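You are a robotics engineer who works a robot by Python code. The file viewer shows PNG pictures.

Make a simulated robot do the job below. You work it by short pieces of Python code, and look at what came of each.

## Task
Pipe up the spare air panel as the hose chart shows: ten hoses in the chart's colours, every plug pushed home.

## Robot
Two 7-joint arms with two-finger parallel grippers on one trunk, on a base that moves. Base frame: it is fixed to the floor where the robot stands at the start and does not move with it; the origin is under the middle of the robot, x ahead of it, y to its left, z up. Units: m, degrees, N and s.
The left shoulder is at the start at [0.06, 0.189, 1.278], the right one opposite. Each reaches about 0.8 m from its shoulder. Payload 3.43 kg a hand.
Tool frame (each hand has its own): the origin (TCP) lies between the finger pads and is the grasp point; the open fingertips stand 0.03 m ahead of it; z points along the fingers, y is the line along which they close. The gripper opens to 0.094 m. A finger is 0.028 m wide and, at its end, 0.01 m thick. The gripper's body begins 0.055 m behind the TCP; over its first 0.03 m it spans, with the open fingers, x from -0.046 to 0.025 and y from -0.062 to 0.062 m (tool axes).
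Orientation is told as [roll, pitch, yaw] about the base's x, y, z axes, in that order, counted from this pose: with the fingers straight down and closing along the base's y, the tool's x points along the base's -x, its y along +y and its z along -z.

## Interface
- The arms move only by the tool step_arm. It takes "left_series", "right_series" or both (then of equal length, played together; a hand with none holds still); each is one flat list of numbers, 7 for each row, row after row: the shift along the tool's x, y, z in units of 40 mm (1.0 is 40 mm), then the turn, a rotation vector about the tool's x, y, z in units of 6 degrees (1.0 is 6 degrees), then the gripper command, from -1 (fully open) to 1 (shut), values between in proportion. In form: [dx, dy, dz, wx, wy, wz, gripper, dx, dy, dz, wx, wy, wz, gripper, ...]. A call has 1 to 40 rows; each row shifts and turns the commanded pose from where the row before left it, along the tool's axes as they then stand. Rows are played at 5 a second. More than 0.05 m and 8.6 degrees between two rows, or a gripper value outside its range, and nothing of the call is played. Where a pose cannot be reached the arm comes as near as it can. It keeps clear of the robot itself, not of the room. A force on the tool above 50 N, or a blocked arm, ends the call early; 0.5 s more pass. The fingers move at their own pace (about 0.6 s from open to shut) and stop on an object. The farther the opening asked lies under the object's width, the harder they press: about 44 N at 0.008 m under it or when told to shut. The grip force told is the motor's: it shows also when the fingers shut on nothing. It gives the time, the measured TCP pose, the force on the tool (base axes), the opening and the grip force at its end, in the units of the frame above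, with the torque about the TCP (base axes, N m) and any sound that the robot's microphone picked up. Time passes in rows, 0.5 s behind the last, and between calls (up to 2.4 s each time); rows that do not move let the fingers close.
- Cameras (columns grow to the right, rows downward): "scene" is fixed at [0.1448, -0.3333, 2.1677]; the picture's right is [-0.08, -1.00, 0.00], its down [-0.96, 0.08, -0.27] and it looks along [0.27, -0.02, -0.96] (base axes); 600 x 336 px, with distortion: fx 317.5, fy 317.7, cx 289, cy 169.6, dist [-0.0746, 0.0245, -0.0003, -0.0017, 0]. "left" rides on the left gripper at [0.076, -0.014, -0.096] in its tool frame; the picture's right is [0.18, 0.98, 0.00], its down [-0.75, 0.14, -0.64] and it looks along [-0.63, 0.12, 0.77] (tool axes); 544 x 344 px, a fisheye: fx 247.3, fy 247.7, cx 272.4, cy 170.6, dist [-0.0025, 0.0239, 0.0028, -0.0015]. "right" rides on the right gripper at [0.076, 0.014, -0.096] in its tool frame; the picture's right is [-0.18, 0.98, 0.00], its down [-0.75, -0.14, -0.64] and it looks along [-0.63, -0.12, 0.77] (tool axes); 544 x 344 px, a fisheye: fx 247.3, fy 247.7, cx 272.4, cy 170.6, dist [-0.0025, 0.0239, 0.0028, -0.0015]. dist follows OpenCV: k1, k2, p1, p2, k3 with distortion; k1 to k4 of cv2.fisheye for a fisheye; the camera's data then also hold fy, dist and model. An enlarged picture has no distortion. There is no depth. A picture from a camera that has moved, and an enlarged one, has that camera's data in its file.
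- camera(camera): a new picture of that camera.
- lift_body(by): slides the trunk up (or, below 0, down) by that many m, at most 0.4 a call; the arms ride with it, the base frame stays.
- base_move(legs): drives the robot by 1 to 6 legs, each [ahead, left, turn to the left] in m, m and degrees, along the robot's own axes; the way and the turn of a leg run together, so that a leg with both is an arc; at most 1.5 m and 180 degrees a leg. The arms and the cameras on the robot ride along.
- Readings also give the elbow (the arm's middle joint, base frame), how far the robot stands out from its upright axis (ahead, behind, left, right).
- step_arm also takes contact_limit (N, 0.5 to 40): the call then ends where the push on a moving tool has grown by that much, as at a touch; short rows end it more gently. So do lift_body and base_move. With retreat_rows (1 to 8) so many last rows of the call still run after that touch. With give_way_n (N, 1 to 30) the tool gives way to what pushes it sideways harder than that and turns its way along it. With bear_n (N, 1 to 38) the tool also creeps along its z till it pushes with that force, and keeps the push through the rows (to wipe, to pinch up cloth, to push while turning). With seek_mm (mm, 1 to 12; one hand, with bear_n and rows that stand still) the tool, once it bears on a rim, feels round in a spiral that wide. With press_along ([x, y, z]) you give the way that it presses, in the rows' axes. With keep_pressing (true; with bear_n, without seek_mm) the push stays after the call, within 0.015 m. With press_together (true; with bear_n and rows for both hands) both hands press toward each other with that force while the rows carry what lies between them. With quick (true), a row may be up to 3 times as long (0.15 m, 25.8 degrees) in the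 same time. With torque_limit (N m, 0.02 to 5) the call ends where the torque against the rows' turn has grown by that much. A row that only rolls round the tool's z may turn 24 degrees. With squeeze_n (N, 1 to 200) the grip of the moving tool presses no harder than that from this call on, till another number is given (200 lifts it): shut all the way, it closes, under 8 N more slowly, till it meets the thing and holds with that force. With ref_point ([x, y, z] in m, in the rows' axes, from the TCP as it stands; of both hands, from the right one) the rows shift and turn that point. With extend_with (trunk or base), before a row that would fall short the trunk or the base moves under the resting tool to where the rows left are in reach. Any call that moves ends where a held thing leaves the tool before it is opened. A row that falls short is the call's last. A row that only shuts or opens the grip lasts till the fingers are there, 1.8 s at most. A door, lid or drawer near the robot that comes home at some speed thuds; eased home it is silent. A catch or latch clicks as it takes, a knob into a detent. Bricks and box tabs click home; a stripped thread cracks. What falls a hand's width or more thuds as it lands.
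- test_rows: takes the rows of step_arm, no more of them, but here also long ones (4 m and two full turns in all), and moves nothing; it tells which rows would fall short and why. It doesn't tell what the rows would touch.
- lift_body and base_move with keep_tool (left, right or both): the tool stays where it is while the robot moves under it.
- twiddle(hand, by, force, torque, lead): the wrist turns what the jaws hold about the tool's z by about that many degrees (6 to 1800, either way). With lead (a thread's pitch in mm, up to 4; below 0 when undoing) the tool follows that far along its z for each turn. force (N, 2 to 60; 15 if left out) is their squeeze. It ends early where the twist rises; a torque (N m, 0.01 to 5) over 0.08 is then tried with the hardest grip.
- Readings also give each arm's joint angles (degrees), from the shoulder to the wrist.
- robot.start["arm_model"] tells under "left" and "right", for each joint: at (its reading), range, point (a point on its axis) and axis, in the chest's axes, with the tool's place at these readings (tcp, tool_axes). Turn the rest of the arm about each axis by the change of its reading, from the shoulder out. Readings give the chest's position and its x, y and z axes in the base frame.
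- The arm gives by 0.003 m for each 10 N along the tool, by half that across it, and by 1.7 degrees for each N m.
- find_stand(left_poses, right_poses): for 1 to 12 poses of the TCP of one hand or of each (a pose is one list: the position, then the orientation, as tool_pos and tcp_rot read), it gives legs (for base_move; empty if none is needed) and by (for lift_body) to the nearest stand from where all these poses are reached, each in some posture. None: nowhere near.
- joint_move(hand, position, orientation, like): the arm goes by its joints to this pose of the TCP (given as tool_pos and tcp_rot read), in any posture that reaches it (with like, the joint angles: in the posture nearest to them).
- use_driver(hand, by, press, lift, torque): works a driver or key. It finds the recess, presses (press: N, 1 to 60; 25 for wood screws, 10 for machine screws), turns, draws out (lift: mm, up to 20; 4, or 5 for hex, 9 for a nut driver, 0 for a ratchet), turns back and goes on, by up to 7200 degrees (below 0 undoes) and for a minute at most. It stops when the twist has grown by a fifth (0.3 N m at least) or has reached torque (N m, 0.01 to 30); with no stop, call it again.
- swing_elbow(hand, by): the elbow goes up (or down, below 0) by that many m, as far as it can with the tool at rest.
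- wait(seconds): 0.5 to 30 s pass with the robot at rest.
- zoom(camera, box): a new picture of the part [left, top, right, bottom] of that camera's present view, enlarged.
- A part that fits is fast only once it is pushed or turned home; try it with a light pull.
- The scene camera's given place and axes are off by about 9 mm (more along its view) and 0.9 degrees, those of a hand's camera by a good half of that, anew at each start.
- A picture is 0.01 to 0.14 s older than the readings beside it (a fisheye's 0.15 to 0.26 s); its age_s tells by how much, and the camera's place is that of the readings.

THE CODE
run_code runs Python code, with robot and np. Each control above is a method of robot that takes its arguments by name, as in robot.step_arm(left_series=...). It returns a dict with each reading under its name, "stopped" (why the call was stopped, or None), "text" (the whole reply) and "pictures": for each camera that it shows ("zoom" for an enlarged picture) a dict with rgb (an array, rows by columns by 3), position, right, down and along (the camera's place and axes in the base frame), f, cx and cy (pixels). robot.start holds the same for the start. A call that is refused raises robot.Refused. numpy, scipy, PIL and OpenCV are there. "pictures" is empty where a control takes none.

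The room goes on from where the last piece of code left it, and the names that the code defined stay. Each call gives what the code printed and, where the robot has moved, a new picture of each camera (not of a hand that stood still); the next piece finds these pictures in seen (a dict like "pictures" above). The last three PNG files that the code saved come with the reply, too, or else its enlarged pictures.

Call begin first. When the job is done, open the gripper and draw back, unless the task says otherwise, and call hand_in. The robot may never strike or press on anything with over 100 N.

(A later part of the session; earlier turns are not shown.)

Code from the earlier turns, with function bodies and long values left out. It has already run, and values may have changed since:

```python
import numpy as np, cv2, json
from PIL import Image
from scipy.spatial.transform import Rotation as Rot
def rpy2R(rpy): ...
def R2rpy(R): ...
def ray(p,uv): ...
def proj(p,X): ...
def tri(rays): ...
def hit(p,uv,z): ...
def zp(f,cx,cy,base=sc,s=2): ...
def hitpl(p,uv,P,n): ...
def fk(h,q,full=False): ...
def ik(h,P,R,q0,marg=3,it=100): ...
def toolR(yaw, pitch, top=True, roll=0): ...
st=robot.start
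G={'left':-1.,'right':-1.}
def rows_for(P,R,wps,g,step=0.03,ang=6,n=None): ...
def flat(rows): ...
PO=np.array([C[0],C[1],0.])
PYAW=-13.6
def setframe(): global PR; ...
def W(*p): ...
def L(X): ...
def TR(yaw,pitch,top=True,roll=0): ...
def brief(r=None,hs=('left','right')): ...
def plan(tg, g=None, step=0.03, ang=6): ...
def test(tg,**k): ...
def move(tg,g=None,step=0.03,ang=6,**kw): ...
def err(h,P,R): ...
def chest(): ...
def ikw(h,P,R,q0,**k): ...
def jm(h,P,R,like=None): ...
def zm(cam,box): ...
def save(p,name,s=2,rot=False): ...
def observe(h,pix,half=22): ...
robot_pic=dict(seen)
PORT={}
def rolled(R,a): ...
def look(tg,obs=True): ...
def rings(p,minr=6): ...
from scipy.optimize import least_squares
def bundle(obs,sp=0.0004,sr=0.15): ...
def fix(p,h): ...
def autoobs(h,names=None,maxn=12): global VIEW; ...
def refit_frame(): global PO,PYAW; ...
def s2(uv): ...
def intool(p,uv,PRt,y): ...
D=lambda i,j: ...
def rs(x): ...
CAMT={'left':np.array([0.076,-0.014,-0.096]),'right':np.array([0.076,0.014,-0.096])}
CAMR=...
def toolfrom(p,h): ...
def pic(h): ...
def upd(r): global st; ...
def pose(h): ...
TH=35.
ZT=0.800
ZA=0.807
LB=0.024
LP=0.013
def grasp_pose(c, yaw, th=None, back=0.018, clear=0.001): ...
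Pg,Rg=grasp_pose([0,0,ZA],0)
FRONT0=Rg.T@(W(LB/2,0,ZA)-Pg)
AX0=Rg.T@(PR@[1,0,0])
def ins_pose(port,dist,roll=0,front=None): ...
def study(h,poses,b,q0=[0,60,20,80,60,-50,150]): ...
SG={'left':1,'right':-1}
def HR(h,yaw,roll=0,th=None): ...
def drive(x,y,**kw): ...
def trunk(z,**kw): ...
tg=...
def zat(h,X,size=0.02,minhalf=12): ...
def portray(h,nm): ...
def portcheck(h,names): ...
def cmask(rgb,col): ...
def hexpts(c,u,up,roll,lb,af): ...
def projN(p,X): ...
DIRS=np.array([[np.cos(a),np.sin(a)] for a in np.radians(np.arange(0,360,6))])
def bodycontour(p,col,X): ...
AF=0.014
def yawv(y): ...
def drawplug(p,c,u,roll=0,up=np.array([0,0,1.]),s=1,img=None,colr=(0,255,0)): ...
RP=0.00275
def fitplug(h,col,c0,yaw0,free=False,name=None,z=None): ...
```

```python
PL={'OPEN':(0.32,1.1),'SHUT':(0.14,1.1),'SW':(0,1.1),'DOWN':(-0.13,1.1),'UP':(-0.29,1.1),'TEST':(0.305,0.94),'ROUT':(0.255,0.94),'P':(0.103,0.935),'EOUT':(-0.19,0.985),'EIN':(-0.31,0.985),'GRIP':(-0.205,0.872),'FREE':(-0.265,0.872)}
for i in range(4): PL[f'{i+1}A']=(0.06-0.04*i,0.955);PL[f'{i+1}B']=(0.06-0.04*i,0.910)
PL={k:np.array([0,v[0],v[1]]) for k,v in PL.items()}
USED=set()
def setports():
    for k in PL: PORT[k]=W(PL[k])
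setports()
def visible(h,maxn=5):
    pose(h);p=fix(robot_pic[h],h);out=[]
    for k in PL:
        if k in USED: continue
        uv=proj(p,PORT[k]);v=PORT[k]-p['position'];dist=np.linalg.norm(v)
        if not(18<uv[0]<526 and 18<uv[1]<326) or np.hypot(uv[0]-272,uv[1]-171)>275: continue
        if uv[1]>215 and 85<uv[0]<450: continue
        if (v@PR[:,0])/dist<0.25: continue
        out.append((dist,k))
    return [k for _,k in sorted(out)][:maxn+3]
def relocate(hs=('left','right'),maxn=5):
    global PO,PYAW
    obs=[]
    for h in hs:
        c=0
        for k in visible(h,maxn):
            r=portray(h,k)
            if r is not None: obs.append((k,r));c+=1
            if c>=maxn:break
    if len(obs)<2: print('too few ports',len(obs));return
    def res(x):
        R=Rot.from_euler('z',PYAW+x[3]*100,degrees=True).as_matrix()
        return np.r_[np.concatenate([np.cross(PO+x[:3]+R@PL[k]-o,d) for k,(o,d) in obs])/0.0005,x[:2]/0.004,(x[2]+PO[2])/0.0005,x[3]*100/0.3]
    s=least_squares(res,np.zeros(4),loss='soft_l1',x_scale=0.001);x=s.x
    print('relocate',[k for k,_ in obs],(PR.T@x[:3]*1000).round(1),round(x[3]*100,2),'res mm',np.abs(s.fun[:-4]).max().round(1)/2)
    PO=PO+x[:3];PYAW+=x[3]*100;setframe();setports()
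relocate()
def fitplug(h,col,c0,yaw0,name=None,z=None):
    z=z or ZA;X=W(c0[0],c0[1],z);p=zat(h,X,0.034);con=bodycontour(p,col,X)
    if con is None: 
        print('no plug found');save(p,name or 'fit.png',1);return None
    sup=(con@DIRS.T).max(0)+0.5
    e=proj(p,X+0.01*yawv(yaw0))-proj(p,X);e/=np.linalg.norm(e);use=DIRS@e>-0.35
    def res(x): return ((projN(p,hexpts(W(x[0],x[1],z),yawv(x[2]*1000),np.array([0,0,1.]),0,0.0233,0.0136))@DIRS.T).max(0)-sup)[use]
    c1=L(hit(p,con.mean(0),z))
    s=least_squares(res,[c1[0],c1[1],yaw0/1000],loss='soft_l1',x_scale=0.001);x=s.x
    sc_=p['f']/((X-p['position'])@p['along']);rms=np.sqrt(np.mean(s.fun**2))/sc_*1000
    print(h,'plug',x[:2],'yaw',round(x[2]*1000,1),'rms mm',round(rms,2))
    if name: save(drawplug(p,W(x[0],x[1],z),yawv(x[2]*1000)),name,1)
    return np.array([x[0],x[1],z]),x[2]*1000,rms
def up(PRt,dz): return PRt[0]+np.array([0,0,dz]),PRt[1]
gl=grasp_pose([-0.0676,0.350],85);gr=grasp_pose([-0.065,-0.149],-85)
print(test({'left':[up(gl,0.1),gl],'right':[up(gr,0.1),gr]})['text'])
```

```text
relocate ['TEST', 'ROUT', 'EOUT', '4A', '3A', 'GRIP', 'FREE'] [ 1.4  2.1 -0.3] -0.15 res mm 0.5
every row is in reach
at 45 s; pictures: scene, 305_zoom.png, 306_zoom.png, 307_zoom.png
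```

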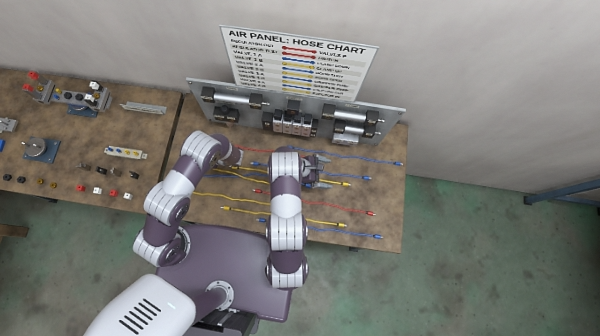

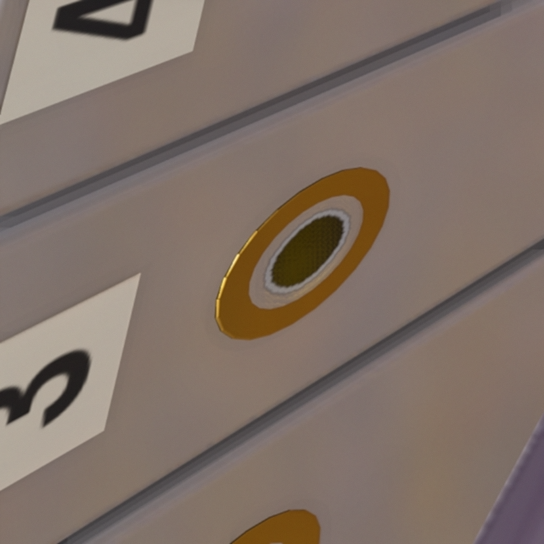

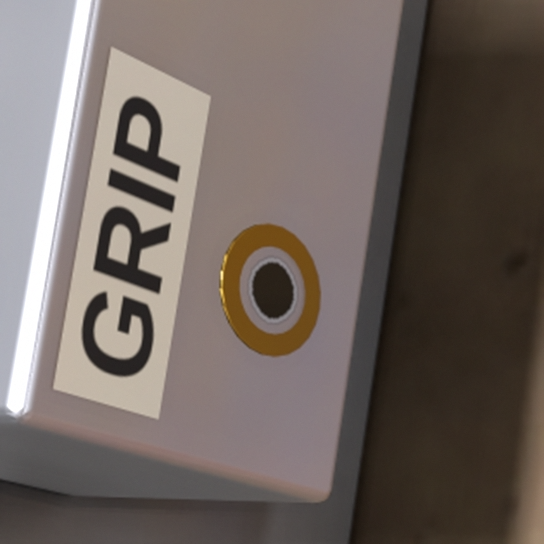

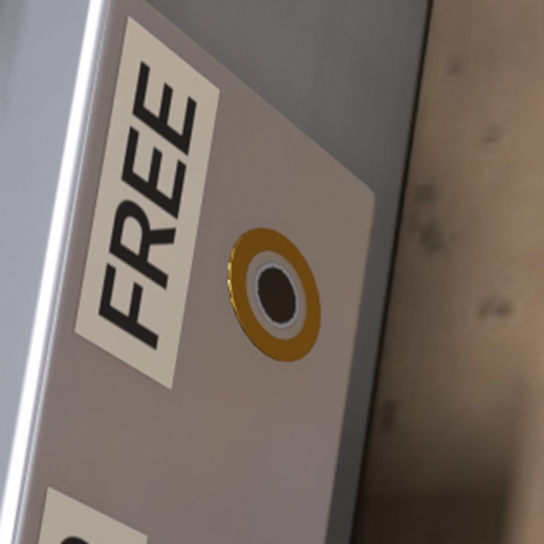

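```python
def gw(w): return 1-2*w/0.094
def off(PRt,*d): return PRt[0]+PR@np.array(d,float),PRt[1]
gl=grasp_pose([-0.0676,0.350],82);gr=grasp_pose([-0.065,-0.149],-82)
move({'left':[off(gl,-0.04,0,0.07)],'right':[off(gr,-0.04,0,0.07)]},g={'left':gw(0.034),'right':gw(0.034)})
move({'left':[off(gl,0,0,0.035)],'right':[off(gr,0,0,0.035)]},contact_limit=6)
brief();print(err('left',*off(gl,0,0,0.035)),err('right',*off(gr,0,0,0.035)))
fl=fitplug('left','R',[-0.0676,0.350],90,'z0.png');fr=fitplug('right','R',[-0.065,-0.149],-90,'z1.png')
save(zm('scene',[190,100,350,190]),'z2.png')
```

```text
left L [-0.0678  0.3289  0.8627] rot [0.3, 55.1, -111.2] F [0.  0.  0.4] w 0.0338 gf 0.1 q [-18.  86.  11.  55. 117. -64. 149.]
right L [-0.0682 -0.1286  0.8635] rot [0.0, 55.3, 84.3] F [-0.7  0.  -0.8] w 0.034 gf 0.1 q [-14.  80.  25.  46. 113. -63. 146.]
{"left joints allow a turn about the tool's z of": [320.0, -20.0], "right joints allow a turn about the tool's z of": [30.0, -320.0]}
(array([ 2.1,  1.2, -1.2]), array([-0.08, -0.19,  0.02])) (array([-0.8, -2.5,  0.9]), array([-0.33,  0.02, -0.28]))
left plug [-0.069   0.3472] yaw 89.9 rms mm 0.11
right plug [-0.0681 -0.1538] yaw -90.2 rms mm 0.1
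at 50 s; pictures: scene, right, left, z0.png, z1.png, z2.png
```

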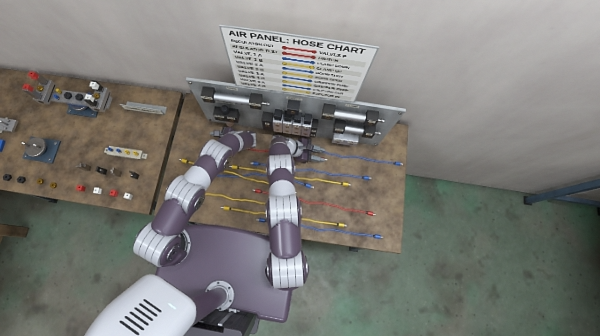

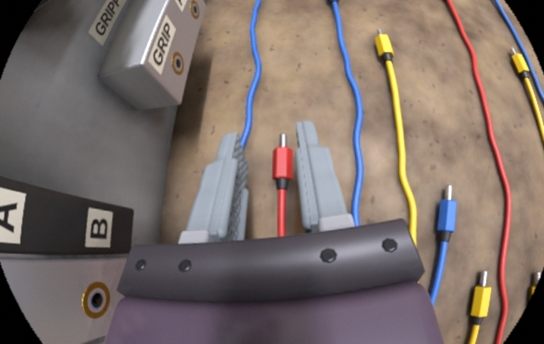

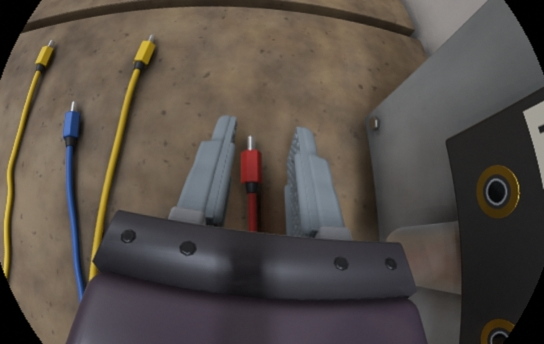

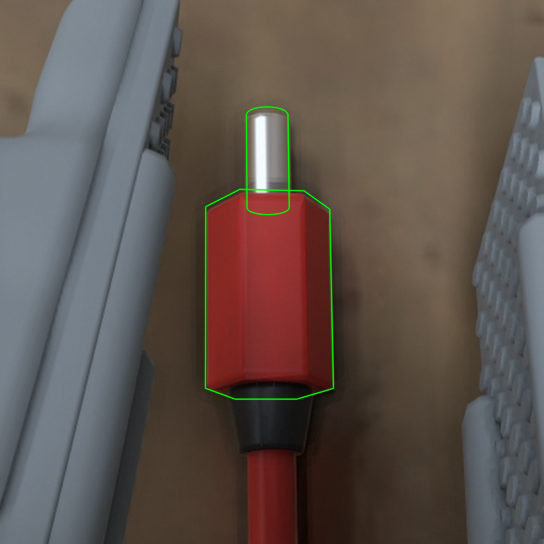

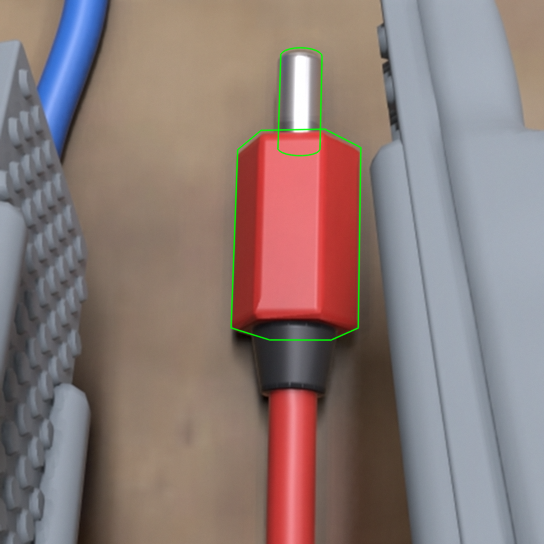

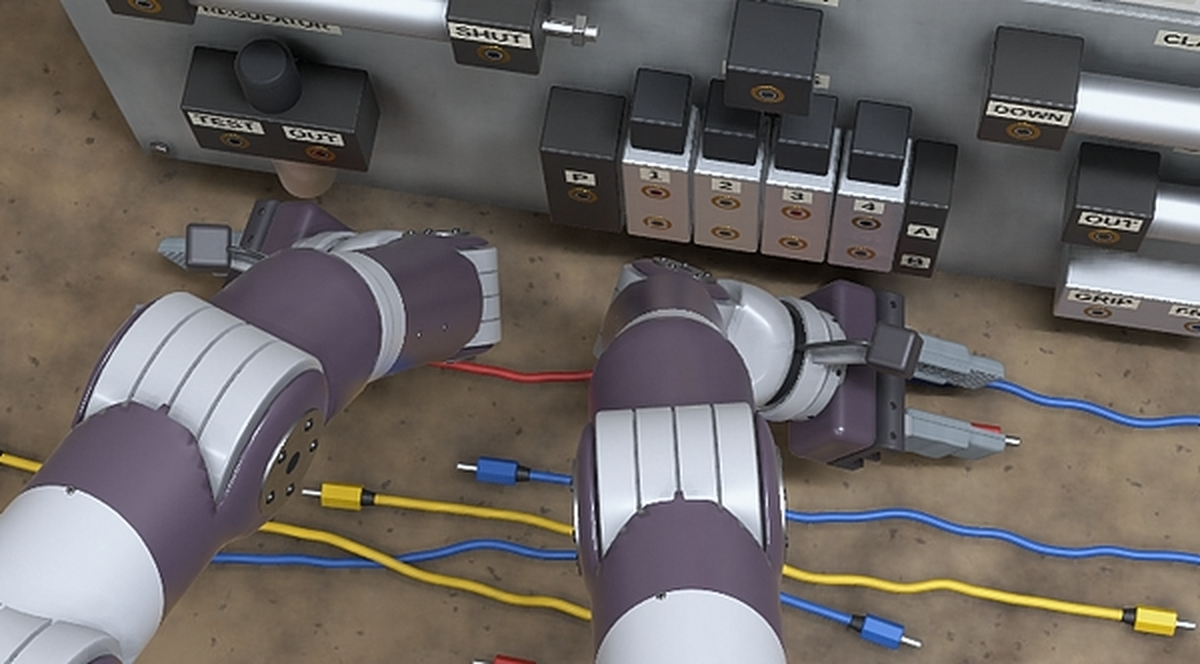

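```python
def rel(d,g=None,n=1,**kw):
    # d: {hand: panel-frame shift}
    if g: G.update(g)
    ser={}
    for h,v in d.items():
        R=pose(h)[1];row=list(R.T@PR@np.array(v,float)/n/0.04)+[0,0,0,G[h]];ser[h+'_series']=flat([row]*n)
    r=upd(robot.step_arm(**ser,**kw))
    if r['stopped']:print('STOPPED:',r['stopped'])
    return r
for d in [(0,0,0),(0,0,0),(0,0,0),(0,0,0.002),(0,0,-0.002),(-0.002,0,0),(0.002,0,0),(0,0,0)]:
    rel({'left':d,'right':d})
    print(d,[(L(pose(h)[0])*1000).round(1) for h in ('left','right')],[(L(st[h+'_tool_pos'])*1000).round(1) for h in ('left','right')],round(st['chest position'][2],4))
    fl=fitplug('left','R',[-0.0676,0.350],90);fr=fitplug('right','R',[-0.065,-0.149],-90)
Image.new('RGB',(8,8)).save('z0.png')
```

```text
(0, 0, 0) [array([-68.6, 328.8, 863.4]), array([ -68.8, -129.2,  865.7])] [array([-67.8, 328.9, 862.7]), array([ -68.2, -128.7,  863.6])] 1.2432
left plug [-0.0689  0.3472] yaw 89.8 rms mm 0.1
right plug [-0.068  -0.1533] yaw -90.1 rms mm 0.08
(0, 0, 0) [array([-68.6, 328.8, 863.4]), array([ -68.8, -129.2,  865.7])] [array([-67.8, 328.9, 862.7]), array([ -68.1, -128.6,  863.6])] 1.2432
left plug [-0.0689  0.3472] yaw 90.2 rms mm 0.11
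right plug [-0.0681 -0.1532] yaw -90.1 rms mm 0.09
(0, 0, 0) [array([-68.6, 328.8, 863.4]), array([ -68.8, -129.2,  865.7])] [array([-67.8, 328.9, 862.7]), array([ -68.1, -128.6,  863.6])] 1.2432
left plug [-0.0689  0.3472] yaw 90.2 rms mm 0.1
right plug [-0.0681 -0.1532] yaw -90.1 rms mm 0.09
(0, 0, 0.002) [array([-69.4, 329.3, 865.4]), array([ -70.3, -129.4,  866.1])] [array([-68.6, 330.2, 865.4]), array([ -68.8, -129.3,  865.1])] 1.2432
left plug [-0.0685  0.3466] yaw 89.8 rms mm 0.1
right plug [-0.0687 -0.1526] yaw -89.9 rms mm 0.08
(0, 0, -0.002) [array([-69.9, 330.3, 864.6]), array([ -69.4, -128.9,  863.2])] [array([-69.6, 331.5, 864.2]), array([ -69.6, -128.1,  862.9])] 1.2432
left plug [-0.0685  0.3478] yaw 89.9 rms mm 0.13
right plug [-0.0681 -0.1516] yaw -89.8 rms mm 0.08
(-0.002, 0, 0) [array([-72.4, 330.1, 863.9]), array([ -70.1, -128.4,  863.2])] [array([-71. , 330. , 863.3]), array([ -70.4, -129.1,  861.7])] 1.2432
left plug [-0.0693  0.3464] yaw 90.2 rms mm 0.1
right plug [-0.0665 -0.1518] yaw -89.8 rms mm 0.09
(0.002, 0, 0) [array([-70.6, 330.6, 863.4]), array([ -70.7, -127.8,  863.1])] [array([-70. , 330.1, 862.6]), array([ -69.5, -128. ,  862.2])] 1.2432
left plug [-0.0675  0.3469] yaw 90.1 rms mm 0.09
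right plug [-0.068  -0.1512] yaw -89.9 rms mm 0.08
(0, 0, 0) [array([-70.7, 330.7, 863.4]), array([ -70.8, -127.7,  863.1])] [array([-70.1, 330.2, 862.6]), array([ -69.6, -128. ,  862.2])] 1.2432
left plug [-0.0687  0.3472] yaw 90.1 rms mm 0.09
right plug [-0.0683 -0.151 ] yaw -89.7 rms mm 0.08
at 54 s; pictures: scene, z0.png
```

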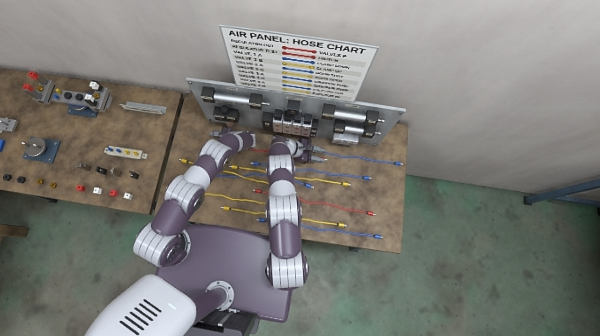

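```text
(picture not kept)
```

```python
import io,contextlib
def quiet(f,*a,**k):
    with contextlib.redirect_stdout(io.StringIO()): return f(*a,**k)
def rest(s=0.5): return upd(robot.wait(seconds=s))
def truepos(h,c0,y0):
    X=W(c0[0],c0[1],ZA);p=zat(h,X,0.034);f=quiet(fitplug,h,'R',c0,y0)
    return ((L(p['position'])-f[0])*1000)[:2]
b0=None;cum=np.zeros(3)
for d in [(0,0,0),(-0.003,0,0),(0.003,0,0),(0,0.003,0),(0,-0.003,0),(-0.001,0,0),(-0.001,0,0),(-0.001,0,0),(0.003,0,0),(0,0,0.01),(0,0,-0.01)]:
    rel({'left':d,'right':d});rest();cum+=d
    b=np.r_[truepos('left',[-0.0687,0.347],90),truepos('right',[-0.068,-0.152],-90)]
    if b0 is None:b0=b
    print((cum*1000).round(),(b-b0).round(1),[(L(pose(h)[0])*1000).round(1) for h in ('left','right')],L(st['chest position']))
Image.new('RGB',(8,8)).save('z0.png')
```

```text
[0. 0. 0.] [0. 0. 0. 0.] [array([-70.6, 330.7, 863.4]), array([ -70.8, -127.7,  863.1])] [-0.6012  0.1258  1.2435]
[-3.  0.  0.] [-3.3 -0.2 -1.5 -0.5] [array([-73.5, 330.4, 864.8]), array([ -72.3, -129.6,  863.4])] [-0.6012  0.1258  1.2435]
[0. 0. 0.] [-0.2 -1.2  0.9  0.2] [array([-71.6, 330.6, 864.7]), array([ -69.8, -130. ,  863.3])] [-0.6011  0.1258  1.2435]
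[0. 3. 0.] [-0.8  2.6  0.6  1.9] [array([-70.9, 333.9, 864.5]), array([ -69.8, -127.2,  864.1])] [-0.6013  0.1259  1.2435]
[0. 0. 0.] [-0.4 -0.2  1.4 -1.1] [array([-70.8, 330.1, 863.7]), array([ -68.8, -130.2,  863. ])] [-0.6012  0.1258  1.2435]
[-1.  0.  0.] [-1.1  0.1 -0.1 -1.3] [array([-72.4, 330.2, 863.4]), array([ -70.7, -130.8,  863.6])] [-0.6012  0.1258  1.2435]
[-2.  0.  0.] [-2.1  0.8 -1.5 -0.6] [array([-72.5, 330.1, 864.8]), array([ -72. , -130.5,  863.1])] [-0.6012  0.1258  1.2435]
[-3.  0.  0.] [-3.8 -0.6 -2.8 -1.2] [array([-74.3, 331.1, 865.7]), array([ -73.1, -130.5,  863.6])] [-0.6012  0.1258  1.2435]
[0. 0. 0.] [-0.1 -0.1  0.7 -1. ] [array([-70.8, 330.7, 864.1]), array([ -70.4, -129. ,  863.3])] [-0.6012  0.1258  1.2435]
[ 0.  0. 10.] [ 0.5 -0.8  1.1  0.1] [array([-71.5, 329.4, 874.2]), array([ -70.2, -128.8,  873. ])] [-0.6013  0.1258  1.2435]
[0. 0. 0.] [ 0.5 -0.4  0.3 -0.7] [array([-72.3, 330.7, 866.5]), array([ -70. , -129.8,  863.6])] [-0.6011  0.1258  1.2435]
at 66 s; pictures: scene, z0.png
```

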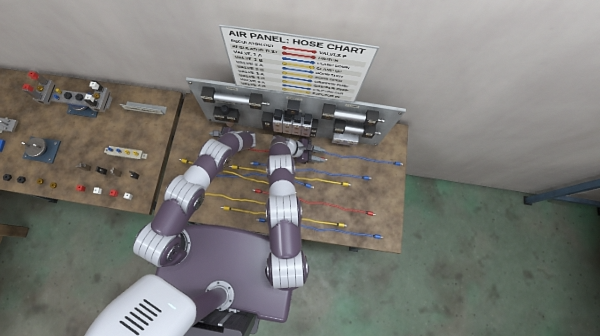

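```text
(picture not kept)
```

```python
gl=grasp_pose([-0.0687,0.347],86);gr=grasp_pose([-0.068,-0.152],-86)
move({'left':[up(gl,0.005)],'right':[up(gr,0.005)]},g={'left':gw(0.030),'right':gw(0.028)},contact_limit=5);rest()
print(err('left',*gl),err('right',*gr));brief()
for h,g_ in [('left',gl),('right',gr)]:
    r=rel({h:(0,0,-0.010)},n=10,contact_limit=3);rest();print(err(h,*g_));brief(hs=[h])
    rel({h:(0,0,0.0015)});rest();print(err(h,*g_));brief(hs=[h])
fl=fitplug('left','R',[-0.0687,0.347],90,'z0.png');fr=fitplug('right','R',[-0.068,-0.152],-90,'z1.png')
```

```text
(array([1.6, 0.4, 3.1]), array([ 0.19,  0.31, -0.25])) (array([-0.9, -1.7,  6. ]), array([0.25, 0.21, 0.28]))
left L [-0.068   0.3262  0.8329] rot [-0.5, 55.2, -108.3] F [ 0.1 -0.6 -0.1] w 0.0298 gf 0.1 q [-18.  96.   6.  44. 122. -69. 144.]
right L [-0.0687 -0.1306  0.8347] rot [0.3, 54.8, 81.1] F [0.6 0.4 0. ] w 0.0279 gf 0.1 q [-13.  89.  20.  38. 117. -65. 143.]
{'left_mean force': [-0.13, -0.03, 0.13], 'right_mean force': [-0.1, 0.13, -0.06]}
STOPPED: stopped in row 5 (left hand): the force on the tool changed by as much as was asked; the commanded pose now lies on the row's line, as far along as the tool got
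(array([ 1.2,  0.6, -0.2]), array([ 0.24,  0.24, -0.35]))
left L [-0.068   0.3261  0.8292] rot [-0.5, 55.2, -108.2] F [-0.4  0.4  1.6] w 0.0298 gf 0.0 q [-18.  97.   6.  43. 122. -69. 144.]
{'left_mean force': [-0.04, 0.83, 1.41], 'right_mean force': [-0.15, 0.2, 0.34]}
(array([3. , 1.5, 0.5]), array([ 0.2 ,  0.31, -0.37]))
left L [-0.0677  0.326   0.8294] rot [-0.5, 55.2, -108.3] F [ 0.2 -0.6 -0.3] w 0.0298 gf 0.0 q [-18.  97.   6.  43. 122. -69. 144.]
{'left_mean force': [0.07, 0.38, 0.08], 'right_mean force': [-0.23, -0.37, 0.09]}
STOPPED: stopped in row 8 (right hand): the force on the tool changed by as much as was asked; the commanded pose now lies on the row's line, as far along as the tool got
(array([-0.8, -2.8,  0.9]), array([0.09, 0.16, 0.26]))
right L [-0.0686 -0.1306  0.8288] rot [0.2, 54.9, 81.0] F [ 0.4 -1.1  1.2] w 0.028 gf 0.1 q [-13.  91.  18.  37. 117. -66. 143.]
{'left_mean force': [0.19, -0.19, 0.46], 'right_mean force': [-0.6, -0.89, 1.08]}
(array([-0.9, -2.9,  1.8]), array([0.16, 0.09, 0.18]))
right L [-0.0689 -0.1323  0.8308] rot [0.2, 54.8, 81.0] F [ 0.1  0.1 -0.7] w 0.028 gf 0.1 q [-13.  90.  19.  37. 117. -65. 143.]
{'left_mean force': [0.24, 0.22, 0.34], 'right_mean force': [-0.23, 0.54, 0.29]}
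left plug [-0.0677  0.3469] yaw 91.1 rms mm 0.38
right plug [-0.0683 -0.153 ] yaw -90.2 rms mm 0.07
at 75 s; pictures: scene, right, left, z0.png, z1.png
```

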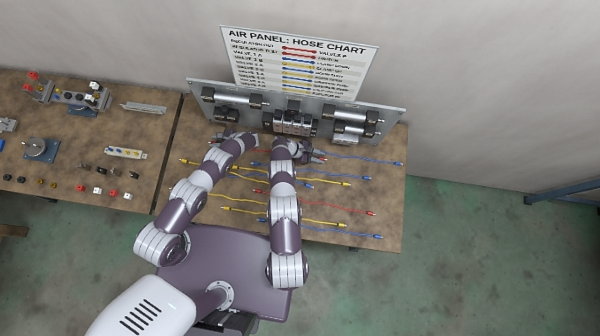

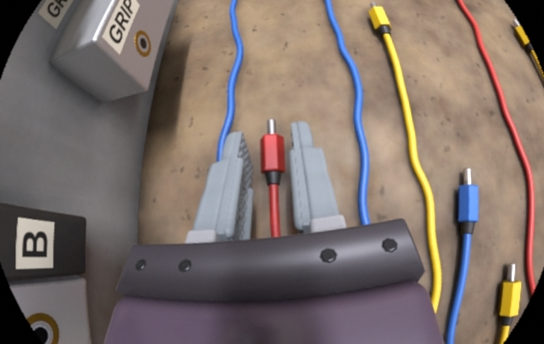

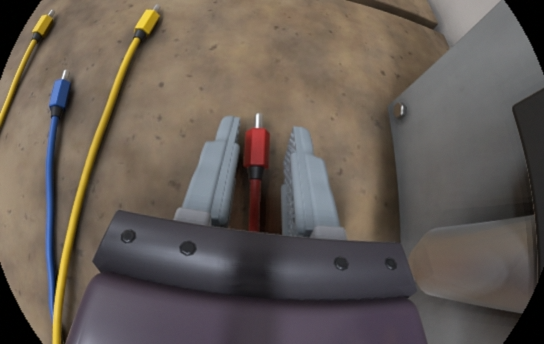

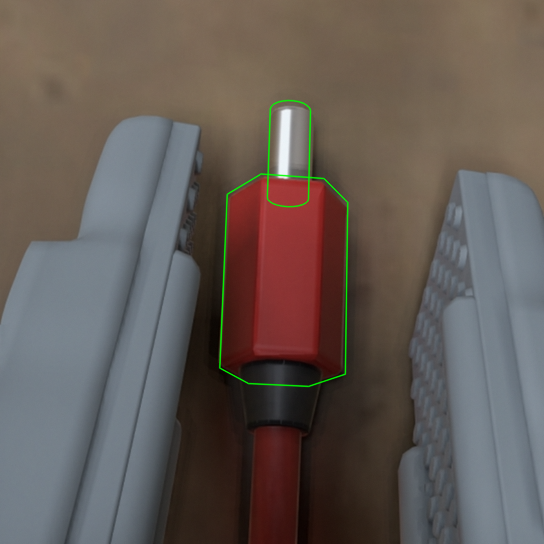

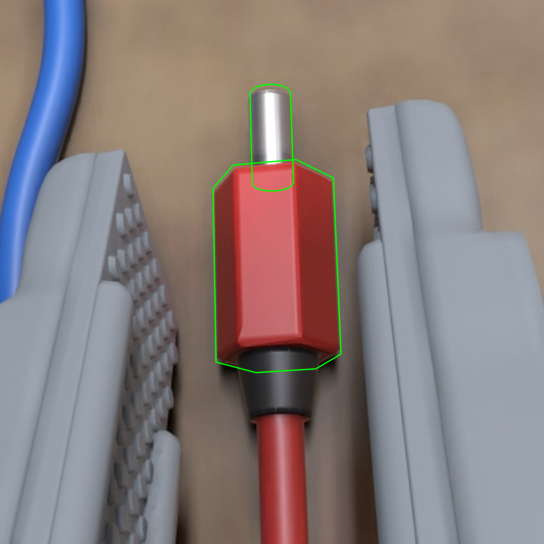

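```python
def toolcam(p,h):
    q=dict(p);q['position']=CAMT[h].copy();q['right'],q['down'],q['along']=CAMR[h];return fix(q,h)
FB=[228,103,316,191];FBL=[220,100,308,188]
def handzoom(h): 
    raw=zm(h,FB if h=='right' else FBL);return raw,toolcam(raw,h)
def fit_inhand_table(h,col,name=None):
    # plug lying on the bench, fingertips 1 mm over it; in the tool frame
    raw,p=handzoom(h);upT=np.array([np.cos(np.radians(TH)),0,-np.sin(np.radians(TH))]);lat=np.array([0,1.,0])
    c0=FRONT0-AX0*LB/2;con=bodycontour(p,col,c0);sup=(con@DIRS.T).max(0)+0.5;use=DIRS[:,1]<0.35
    U=lambda a:AX0*np.cos(a)+lat*np.sin(a)
    s=least_squares(lambda x:((projN(p,hexpts(c0+AX0*x[0]+lat*x[1],U(x[2]*10),upT,0,0.0233,0.0136))@DIRS.T).max(0)-sup)[use],[0,0,0],loss='soft_l1',x_scale=0.001);x=s.x
    print(h,'ahead',round(x[0]*1000,1),'lat',round(x[1]*1000,1),'yaw',round(np.degrees(x[2]*10),1),'rms px',np.sqrt(np.mean(s.fun**2)).round(1))
    im=drawplug(p,c0+AX0*x[0]+lat*x[1],U(x[2]*10),0,upT,s=2);w=st[h+'_width']/2+0.0013
    for X in [(0.014,w,0.03),(0.014,-w,0.03),(-0.014,w,0.03),(-0.014,-w,0.03)]:
        uv=(projN(p,[X])[0]+.5)*2-.5;cv2.drawMarker(im,tuple(int(round(a)) for a in uv),(255,0,255),cv2.MARKER_CROSS,14,1)
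    if name: save(im,name,1)
    return x
xl=fit_inhand_table('left','R','z0.png');xr=fit_inhand_table('right','R','z1.png')
```

```text
left ahead -2.0 lat -1.9 yaw -5.2 rms px 1.3
right ahead -2.6 lat -0.5 yaw 4.6 rms px 1.3
at 75 s; pictures: z0.png, z1.png
```

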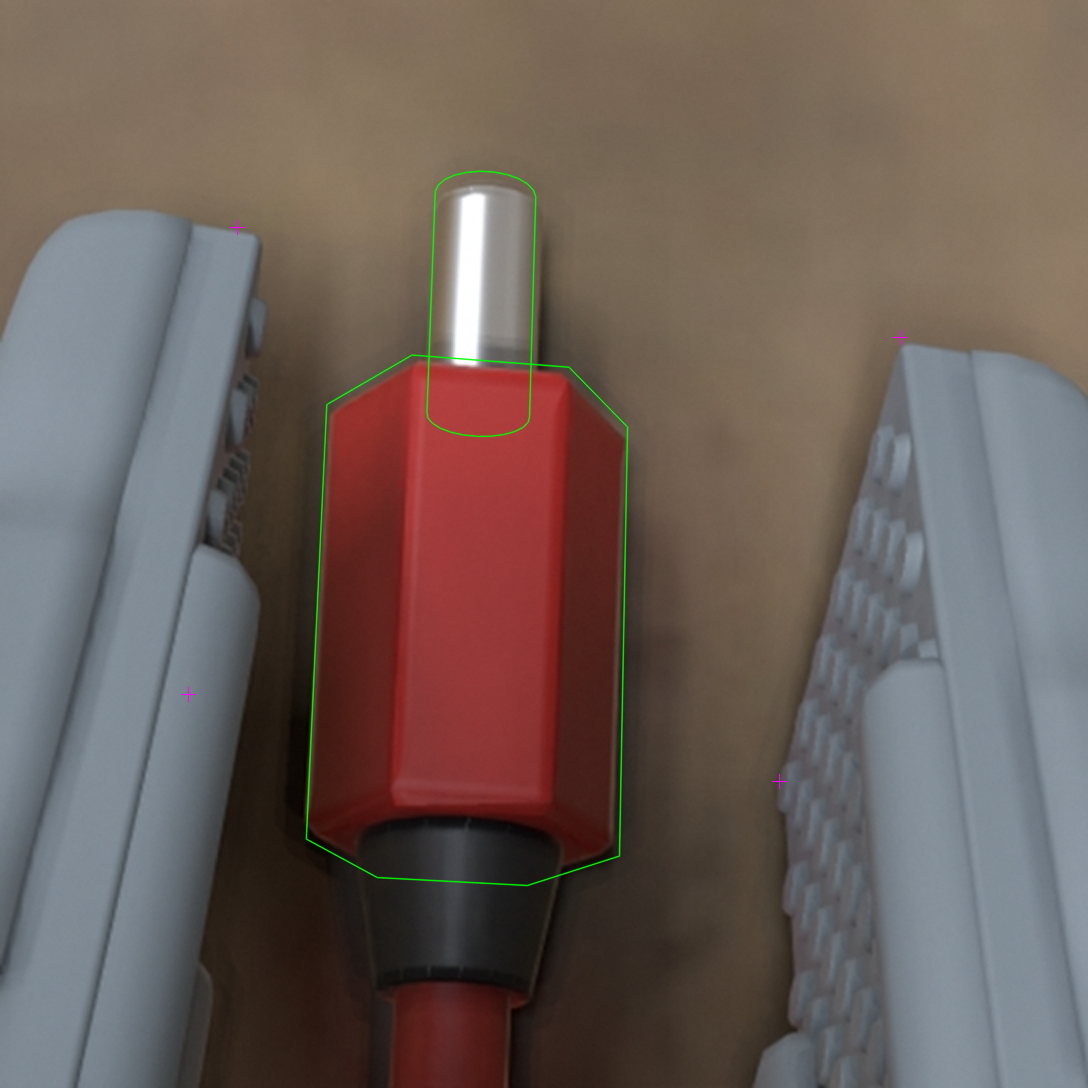

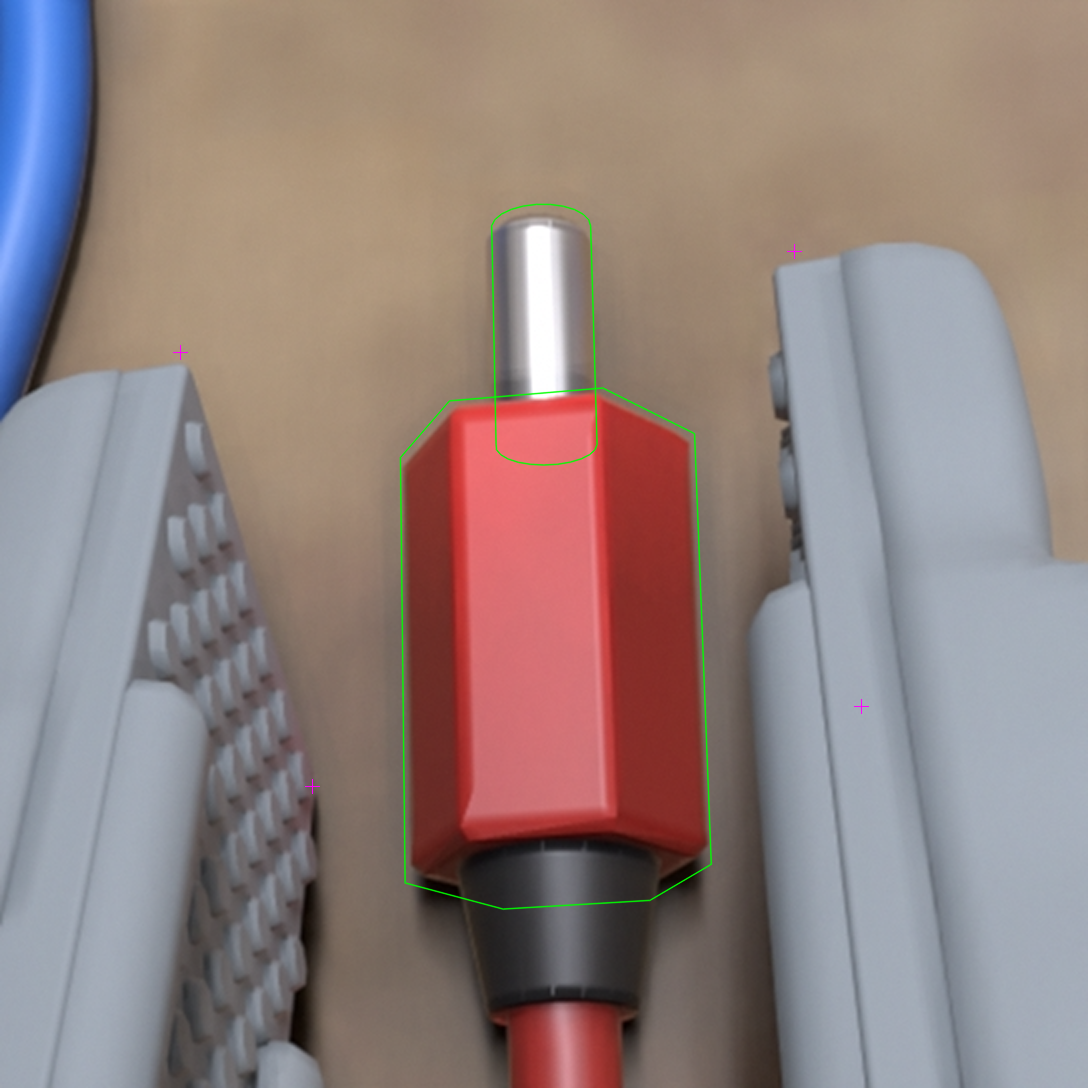

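```python
def trel(d,g=None,n=1,still=0,**kw):
    # d: {hand: tool-frame shift}
    if g: G.update(g)
    ser={h+'_series':flat([list(np.array(v,float)/n/0.04)+[0,0,0,G[h]]]*n+[[0]*6+[G[h]]]*still) for h,v in d.items()}
    r=upd(robot.step_arm(**ser,**kw))
    if r['stopped']:print('STOPPED:',r['stopped'])
    return r
YT=np.array([0,1.,0]);UPT=np.array([np.cos(np.radians(TH)),0,-np.sin(np.radians(TH))])
trel({'left':AX0*(xl[0]+0.0003)+YT*xl[1],'right':AX0*(xr[0]+0.0003)+YT*xr[1]},still=2)
xl=fit_inhand_table('left','R');xr=fit_inhand_table('right','R')
trel({'left':(0,0,0),'right':(0,0,0)},g={'left':gw(0.020),'right':gw(0.020)},still=2)
trel({'left':(0,0,0),'right':(0,0,0)},g={'left':1,'right':1},still=3);rest();brief()
xl=fit_inhand_table('left','R','z0.png');xr=fit_inhand_table('right','R','z1.png')
```

```text
left ahead 0.2 lat 0.3 yaw -4.5 rms px 0.8
right ahead 0.9 lat 0.4 yaw 4.3 rms px 0.8
left L [-0.0705  0.3234  0.83  ] rot [-0.7, 55.2, -108.4] F [ 0.3 -0.3 -0.6] w 0.0145 gf 43.7 q [-18.  97.   6.  43. 122. -69. 145.]
right L [-0.0677 -0.1289  0.8292] rot [0.3, 54.8, 81.1] F [-0.7 -0.2 -0.3] w 0.0145 gf 43.7 q [-14.  91.  18.  37. 117. -66. 143.]
{'left_mean force': [0.2, 0.05, 0.05], 'right_mean force': [0.16, 0.0, 0.3]}
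left ahead 1.0 lat 1.1 yaw -6.0 rms px 13.9
right ahead 0.5 lat -0.7 yaw 5.2 rms px 16.7
at 79 s; pictures: scene, right, left, z0.png, z1.png
```

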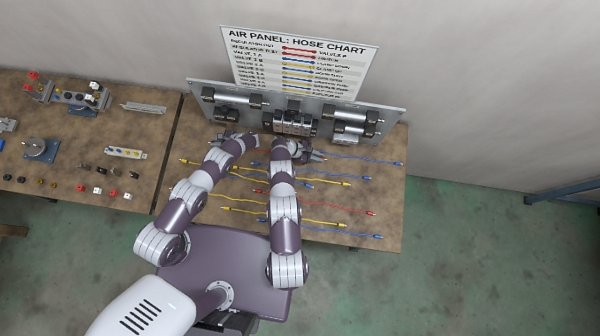

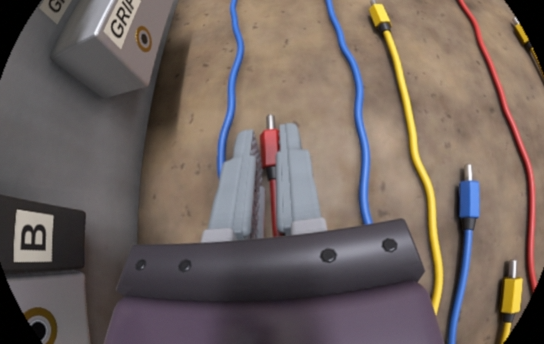

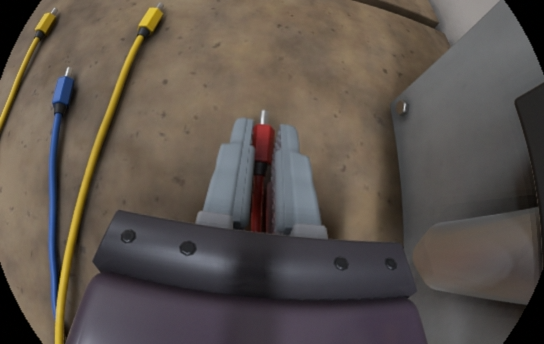

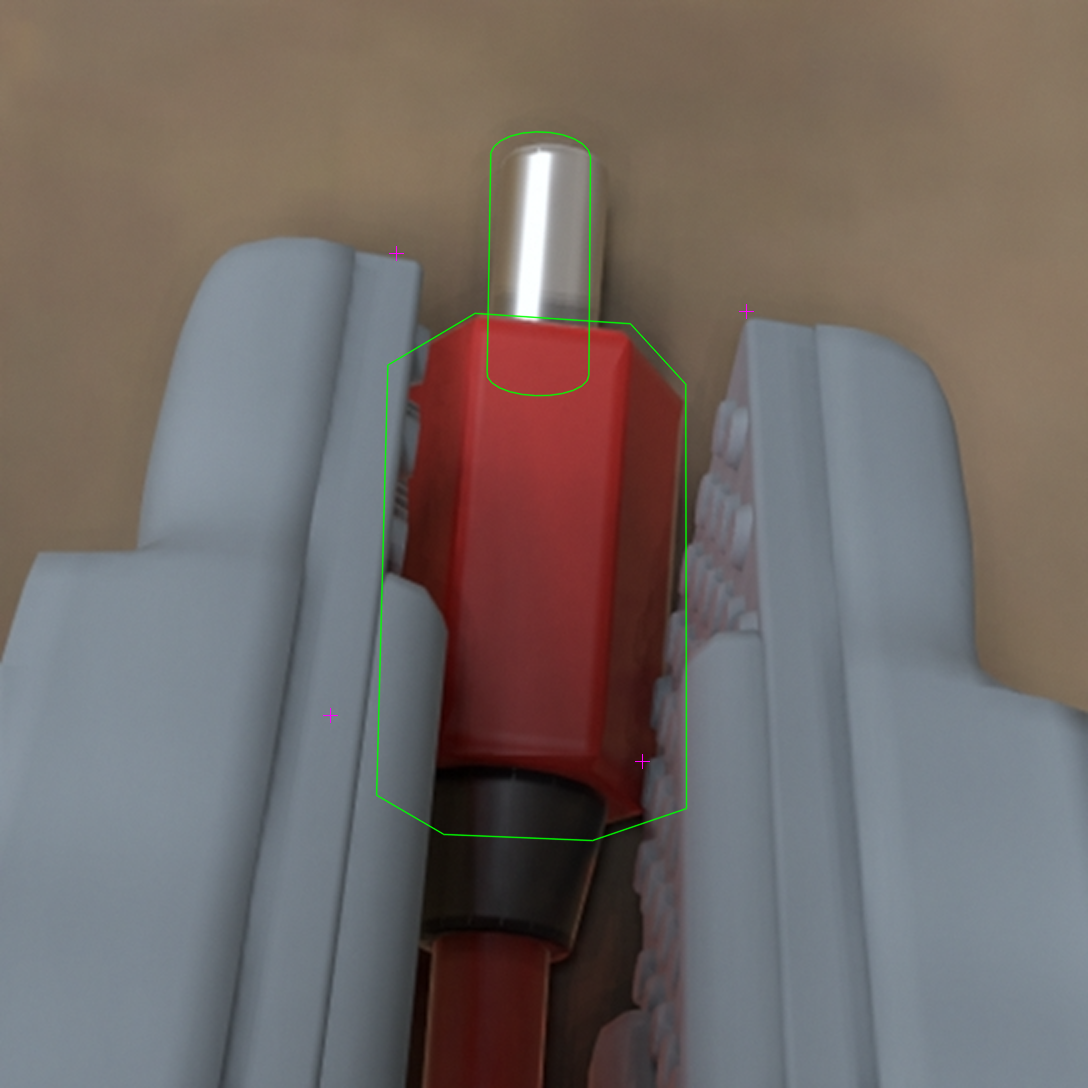

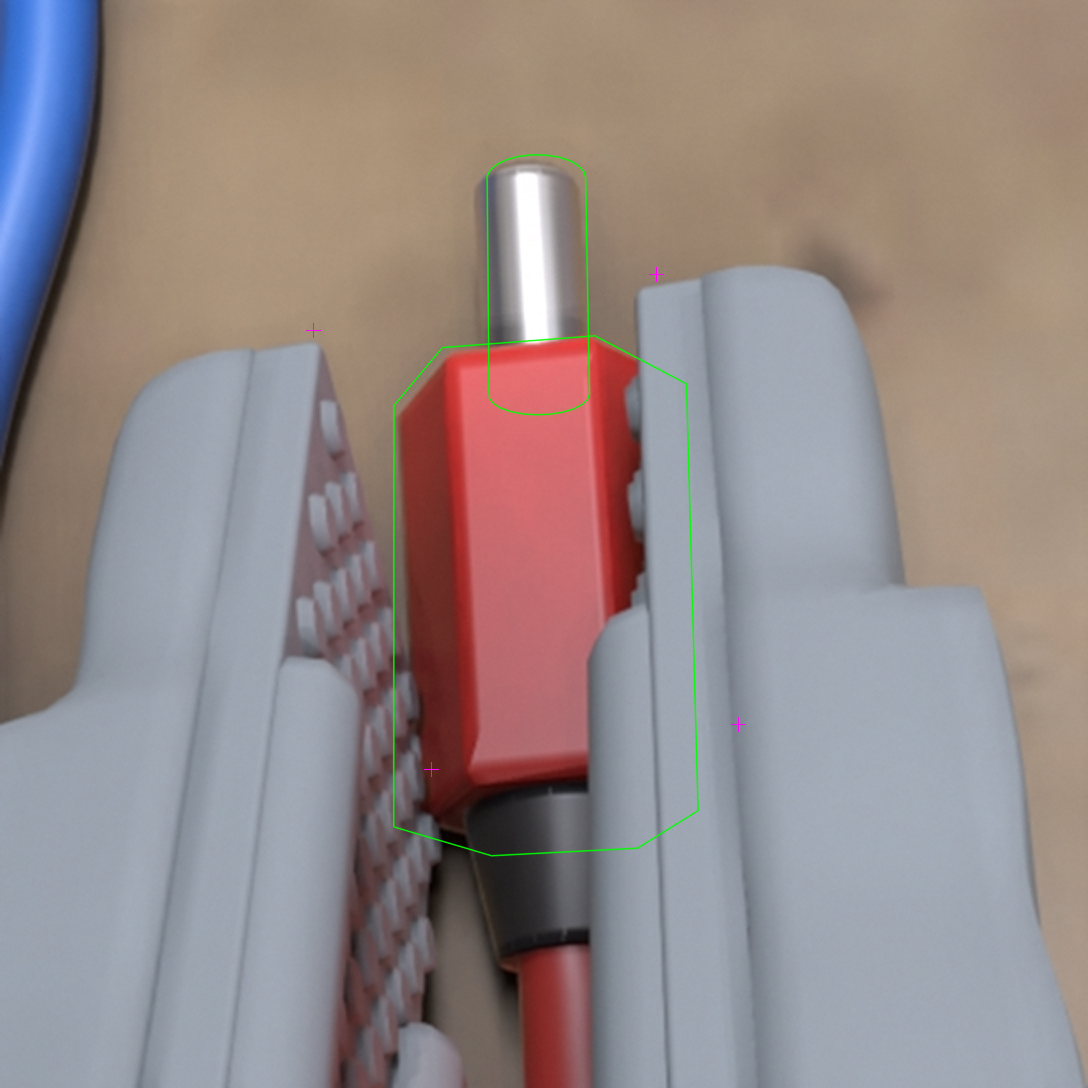

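```python
FRONT={'left':FRONT0.copy(),'right':FRONT0.copy()};AX={'left':AX0.copy(),'right':AX0.copy()}
def plug_pose(h,c,yaw=0,roll=0,tilt=0):
    # c: place of the plug's front face (panel frame); yaw outward, roll inward
    R=HR(h,yaw,roll)
    if tilt: R=Rot.from_rotvec(np.cross(R@AX0,[0,0,1.])*np.radians(tilt)).as_matrix()@R
    return W(c)-R@FRONT[h],R
def plug_now(h):
    P,R=pose(h);return L(P+R@FRONT[h]),PR.T@R@AX[h]
def arc_path(c0,c1,psi0,psis,roll=12,dend=None):
    # both plugs, from the straight hose (middle c0) to a U (middle c1)
    tg={'left':[],'right':[]}
    for ps in psis:
        f=(psi0-ps)/psi0;al=np.radians(max(90-ps,1e-3));d=0.455*np.sin(al)/al+0.064*np.sin(np.radians(ps))
        if dend is not None: d+=(dend-0.29)*f**2
        c=np.array(c0)*(1-f)+np.array(c1)*f
        for h in tg: tg[h].append(plug_pose(h,c+[0,SG[h]*d/2,0],ps,roll*min(1,2.5*f)))
    return tg
a,b=plug_now('left')[0],plug_now('right')[0];print(a,b)
move({'left':[off(pose('left'),-0.003,-0.002,0.015),off(pose('left'),-0.04,-0.004,0.04)],'right':[off(pose('right'),-0.003,0.002,0.015),off(pose('right'),-0.04,0.004,0.04)]},step=0.015);rest();brief()
c0=(plug_now('left')[0]+plug_now('right')[0])/2
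tg=arc_path(c0,[-0.075,0.165,0.94],86,[70,50,30,15,0],dend=0.27)
print(test(tg)['text'])
study('left',tg['left'],L(st['chest position']),st['left_joint angles']);study('right',tg['right'],L(st['chest position']),st['right_joint angles'])
save(zm('scene',[190,100,350,190]),'z2.png')
```

```text
[-0.0669  0.3578  0.8085] [-0.0681 -0.1634  0.8083]
left L [-0.1091  0.3191  0.871 ] rot [-0.7, 55.2, -108.5] F [ 0.3 -0.8  0.7] w 0.0144 gf 44.0 q [-20.  78.  17.  62. 119. -64. 156.]
right L [-0.1082 -0.1246  0.8715] rot [0.4, 54.8, 81.1] F [-0.  -0.4 -1.1] w 0.0145 gf 44.0 q [-15.  72.  31.  53. 114. -62. 153.]
{'left_mean force': [0.41, -0.27, -0.24], 'right_mean force': [-0.02, -0.04, -0.23]}
every row is in reach
left [-0.6013  0.1258  1.2435] OK [-21  70  22  72 105 -58 155] OK [-21  60  29  83  84 -55 157] OK [-19  50  38  93  57 -56 166] OK [-15  44  42  98  37 -60 169] OK [-10  39  44 102  17 -62 168]
right [-0.6013  0.1258  1.2435] OK [-17  62  39  62 102 -57 153] OK [-21  53  45  71  87 -54 152] OK [-24  42  53  79  66 -53 159] OK [-25  36  58  83  50 -53 162] OK [-25  30  60  86  34 -53 163]
at 81 s; pictures: scene, right, left, z2.png
```

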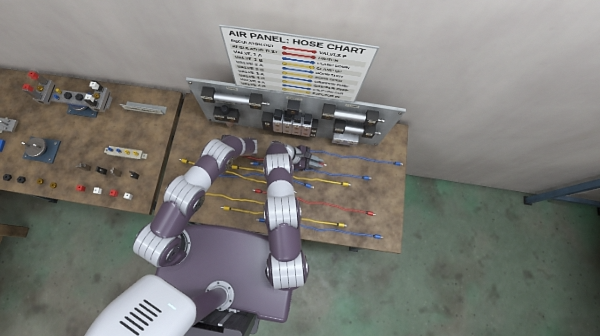

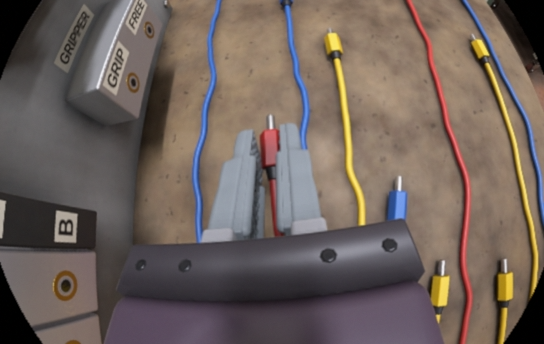

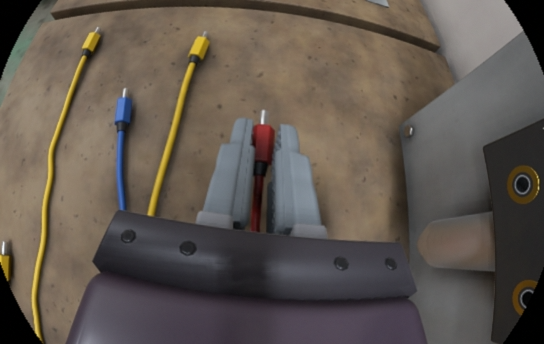

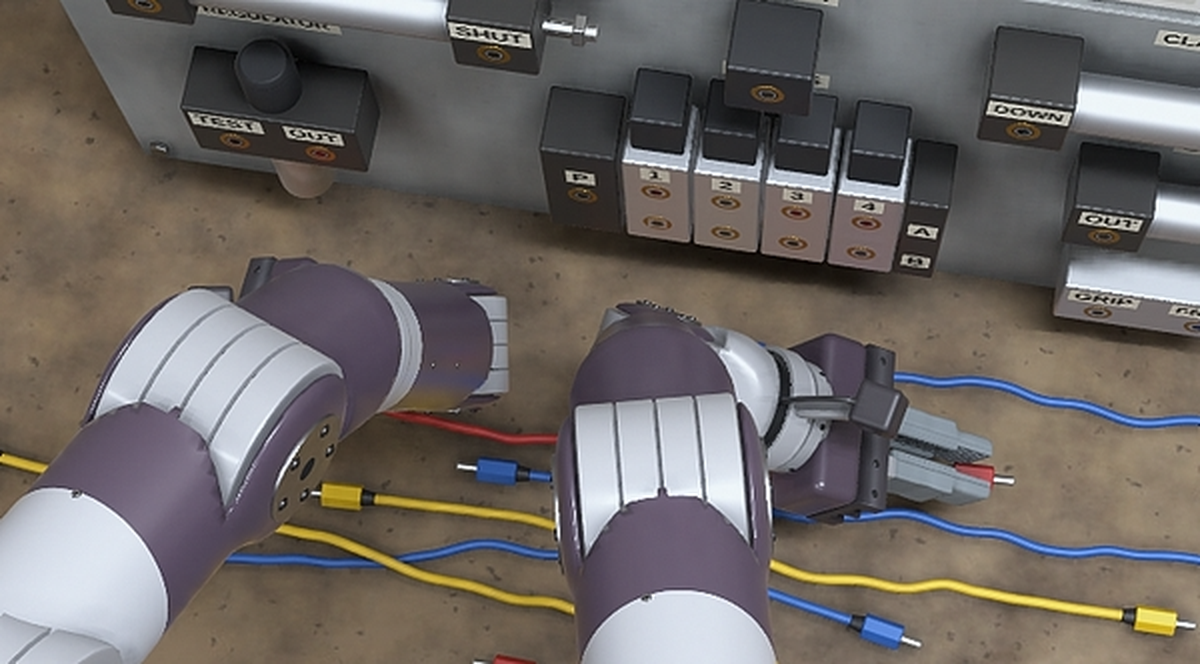

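```python
c0=np.array([-0.125,0.097,0.93])
tg=arc_path(c0,[-0.075,0.165,0.95],86,[80,70,50,30,15,0],dend=0.27)
tx=test(tg)['text'];print(tx)
if 'would' not in tx:
    move(tg,step=0.02,ang=4);rest();brief()
    print(plug_now('left'),plug_now('right'))
save(zm('scene',[190,100,350,190]),'z2.png')
```

```text
every row is in reach
left L [-0.1102  0.2955  0.9681] rot [-20.3, 53.1, 150.0] F [-0.2  0.1 -0.4] w 0.0145 gf 44.6 q [ -8.  38.  45. 103.  16. -62. 168.]
right L [-0.1112  0.0338  0.9725] rot [20.6, 53.3, -176.9] F [ 1.2 -0.5  0.1] w 0.0145 gf 44.0 q [-26.  29.  60.  86.  35. -52. 162.]
{'left_mean force': [-0.24, 0.2, 0.14], 'right_mean force': [0.35, 0.17, -0.48]}
(array([-0.0754,  0.2999,  0.948 ]), array([ 1.    ,  0.0016, -0.0019])) (array([-0.0765,  0.0286,  0.9503]), array([ 1.    , -0.0003,  0.0017]))
at 87 s; pictures: scene, right, left, z2.png
```

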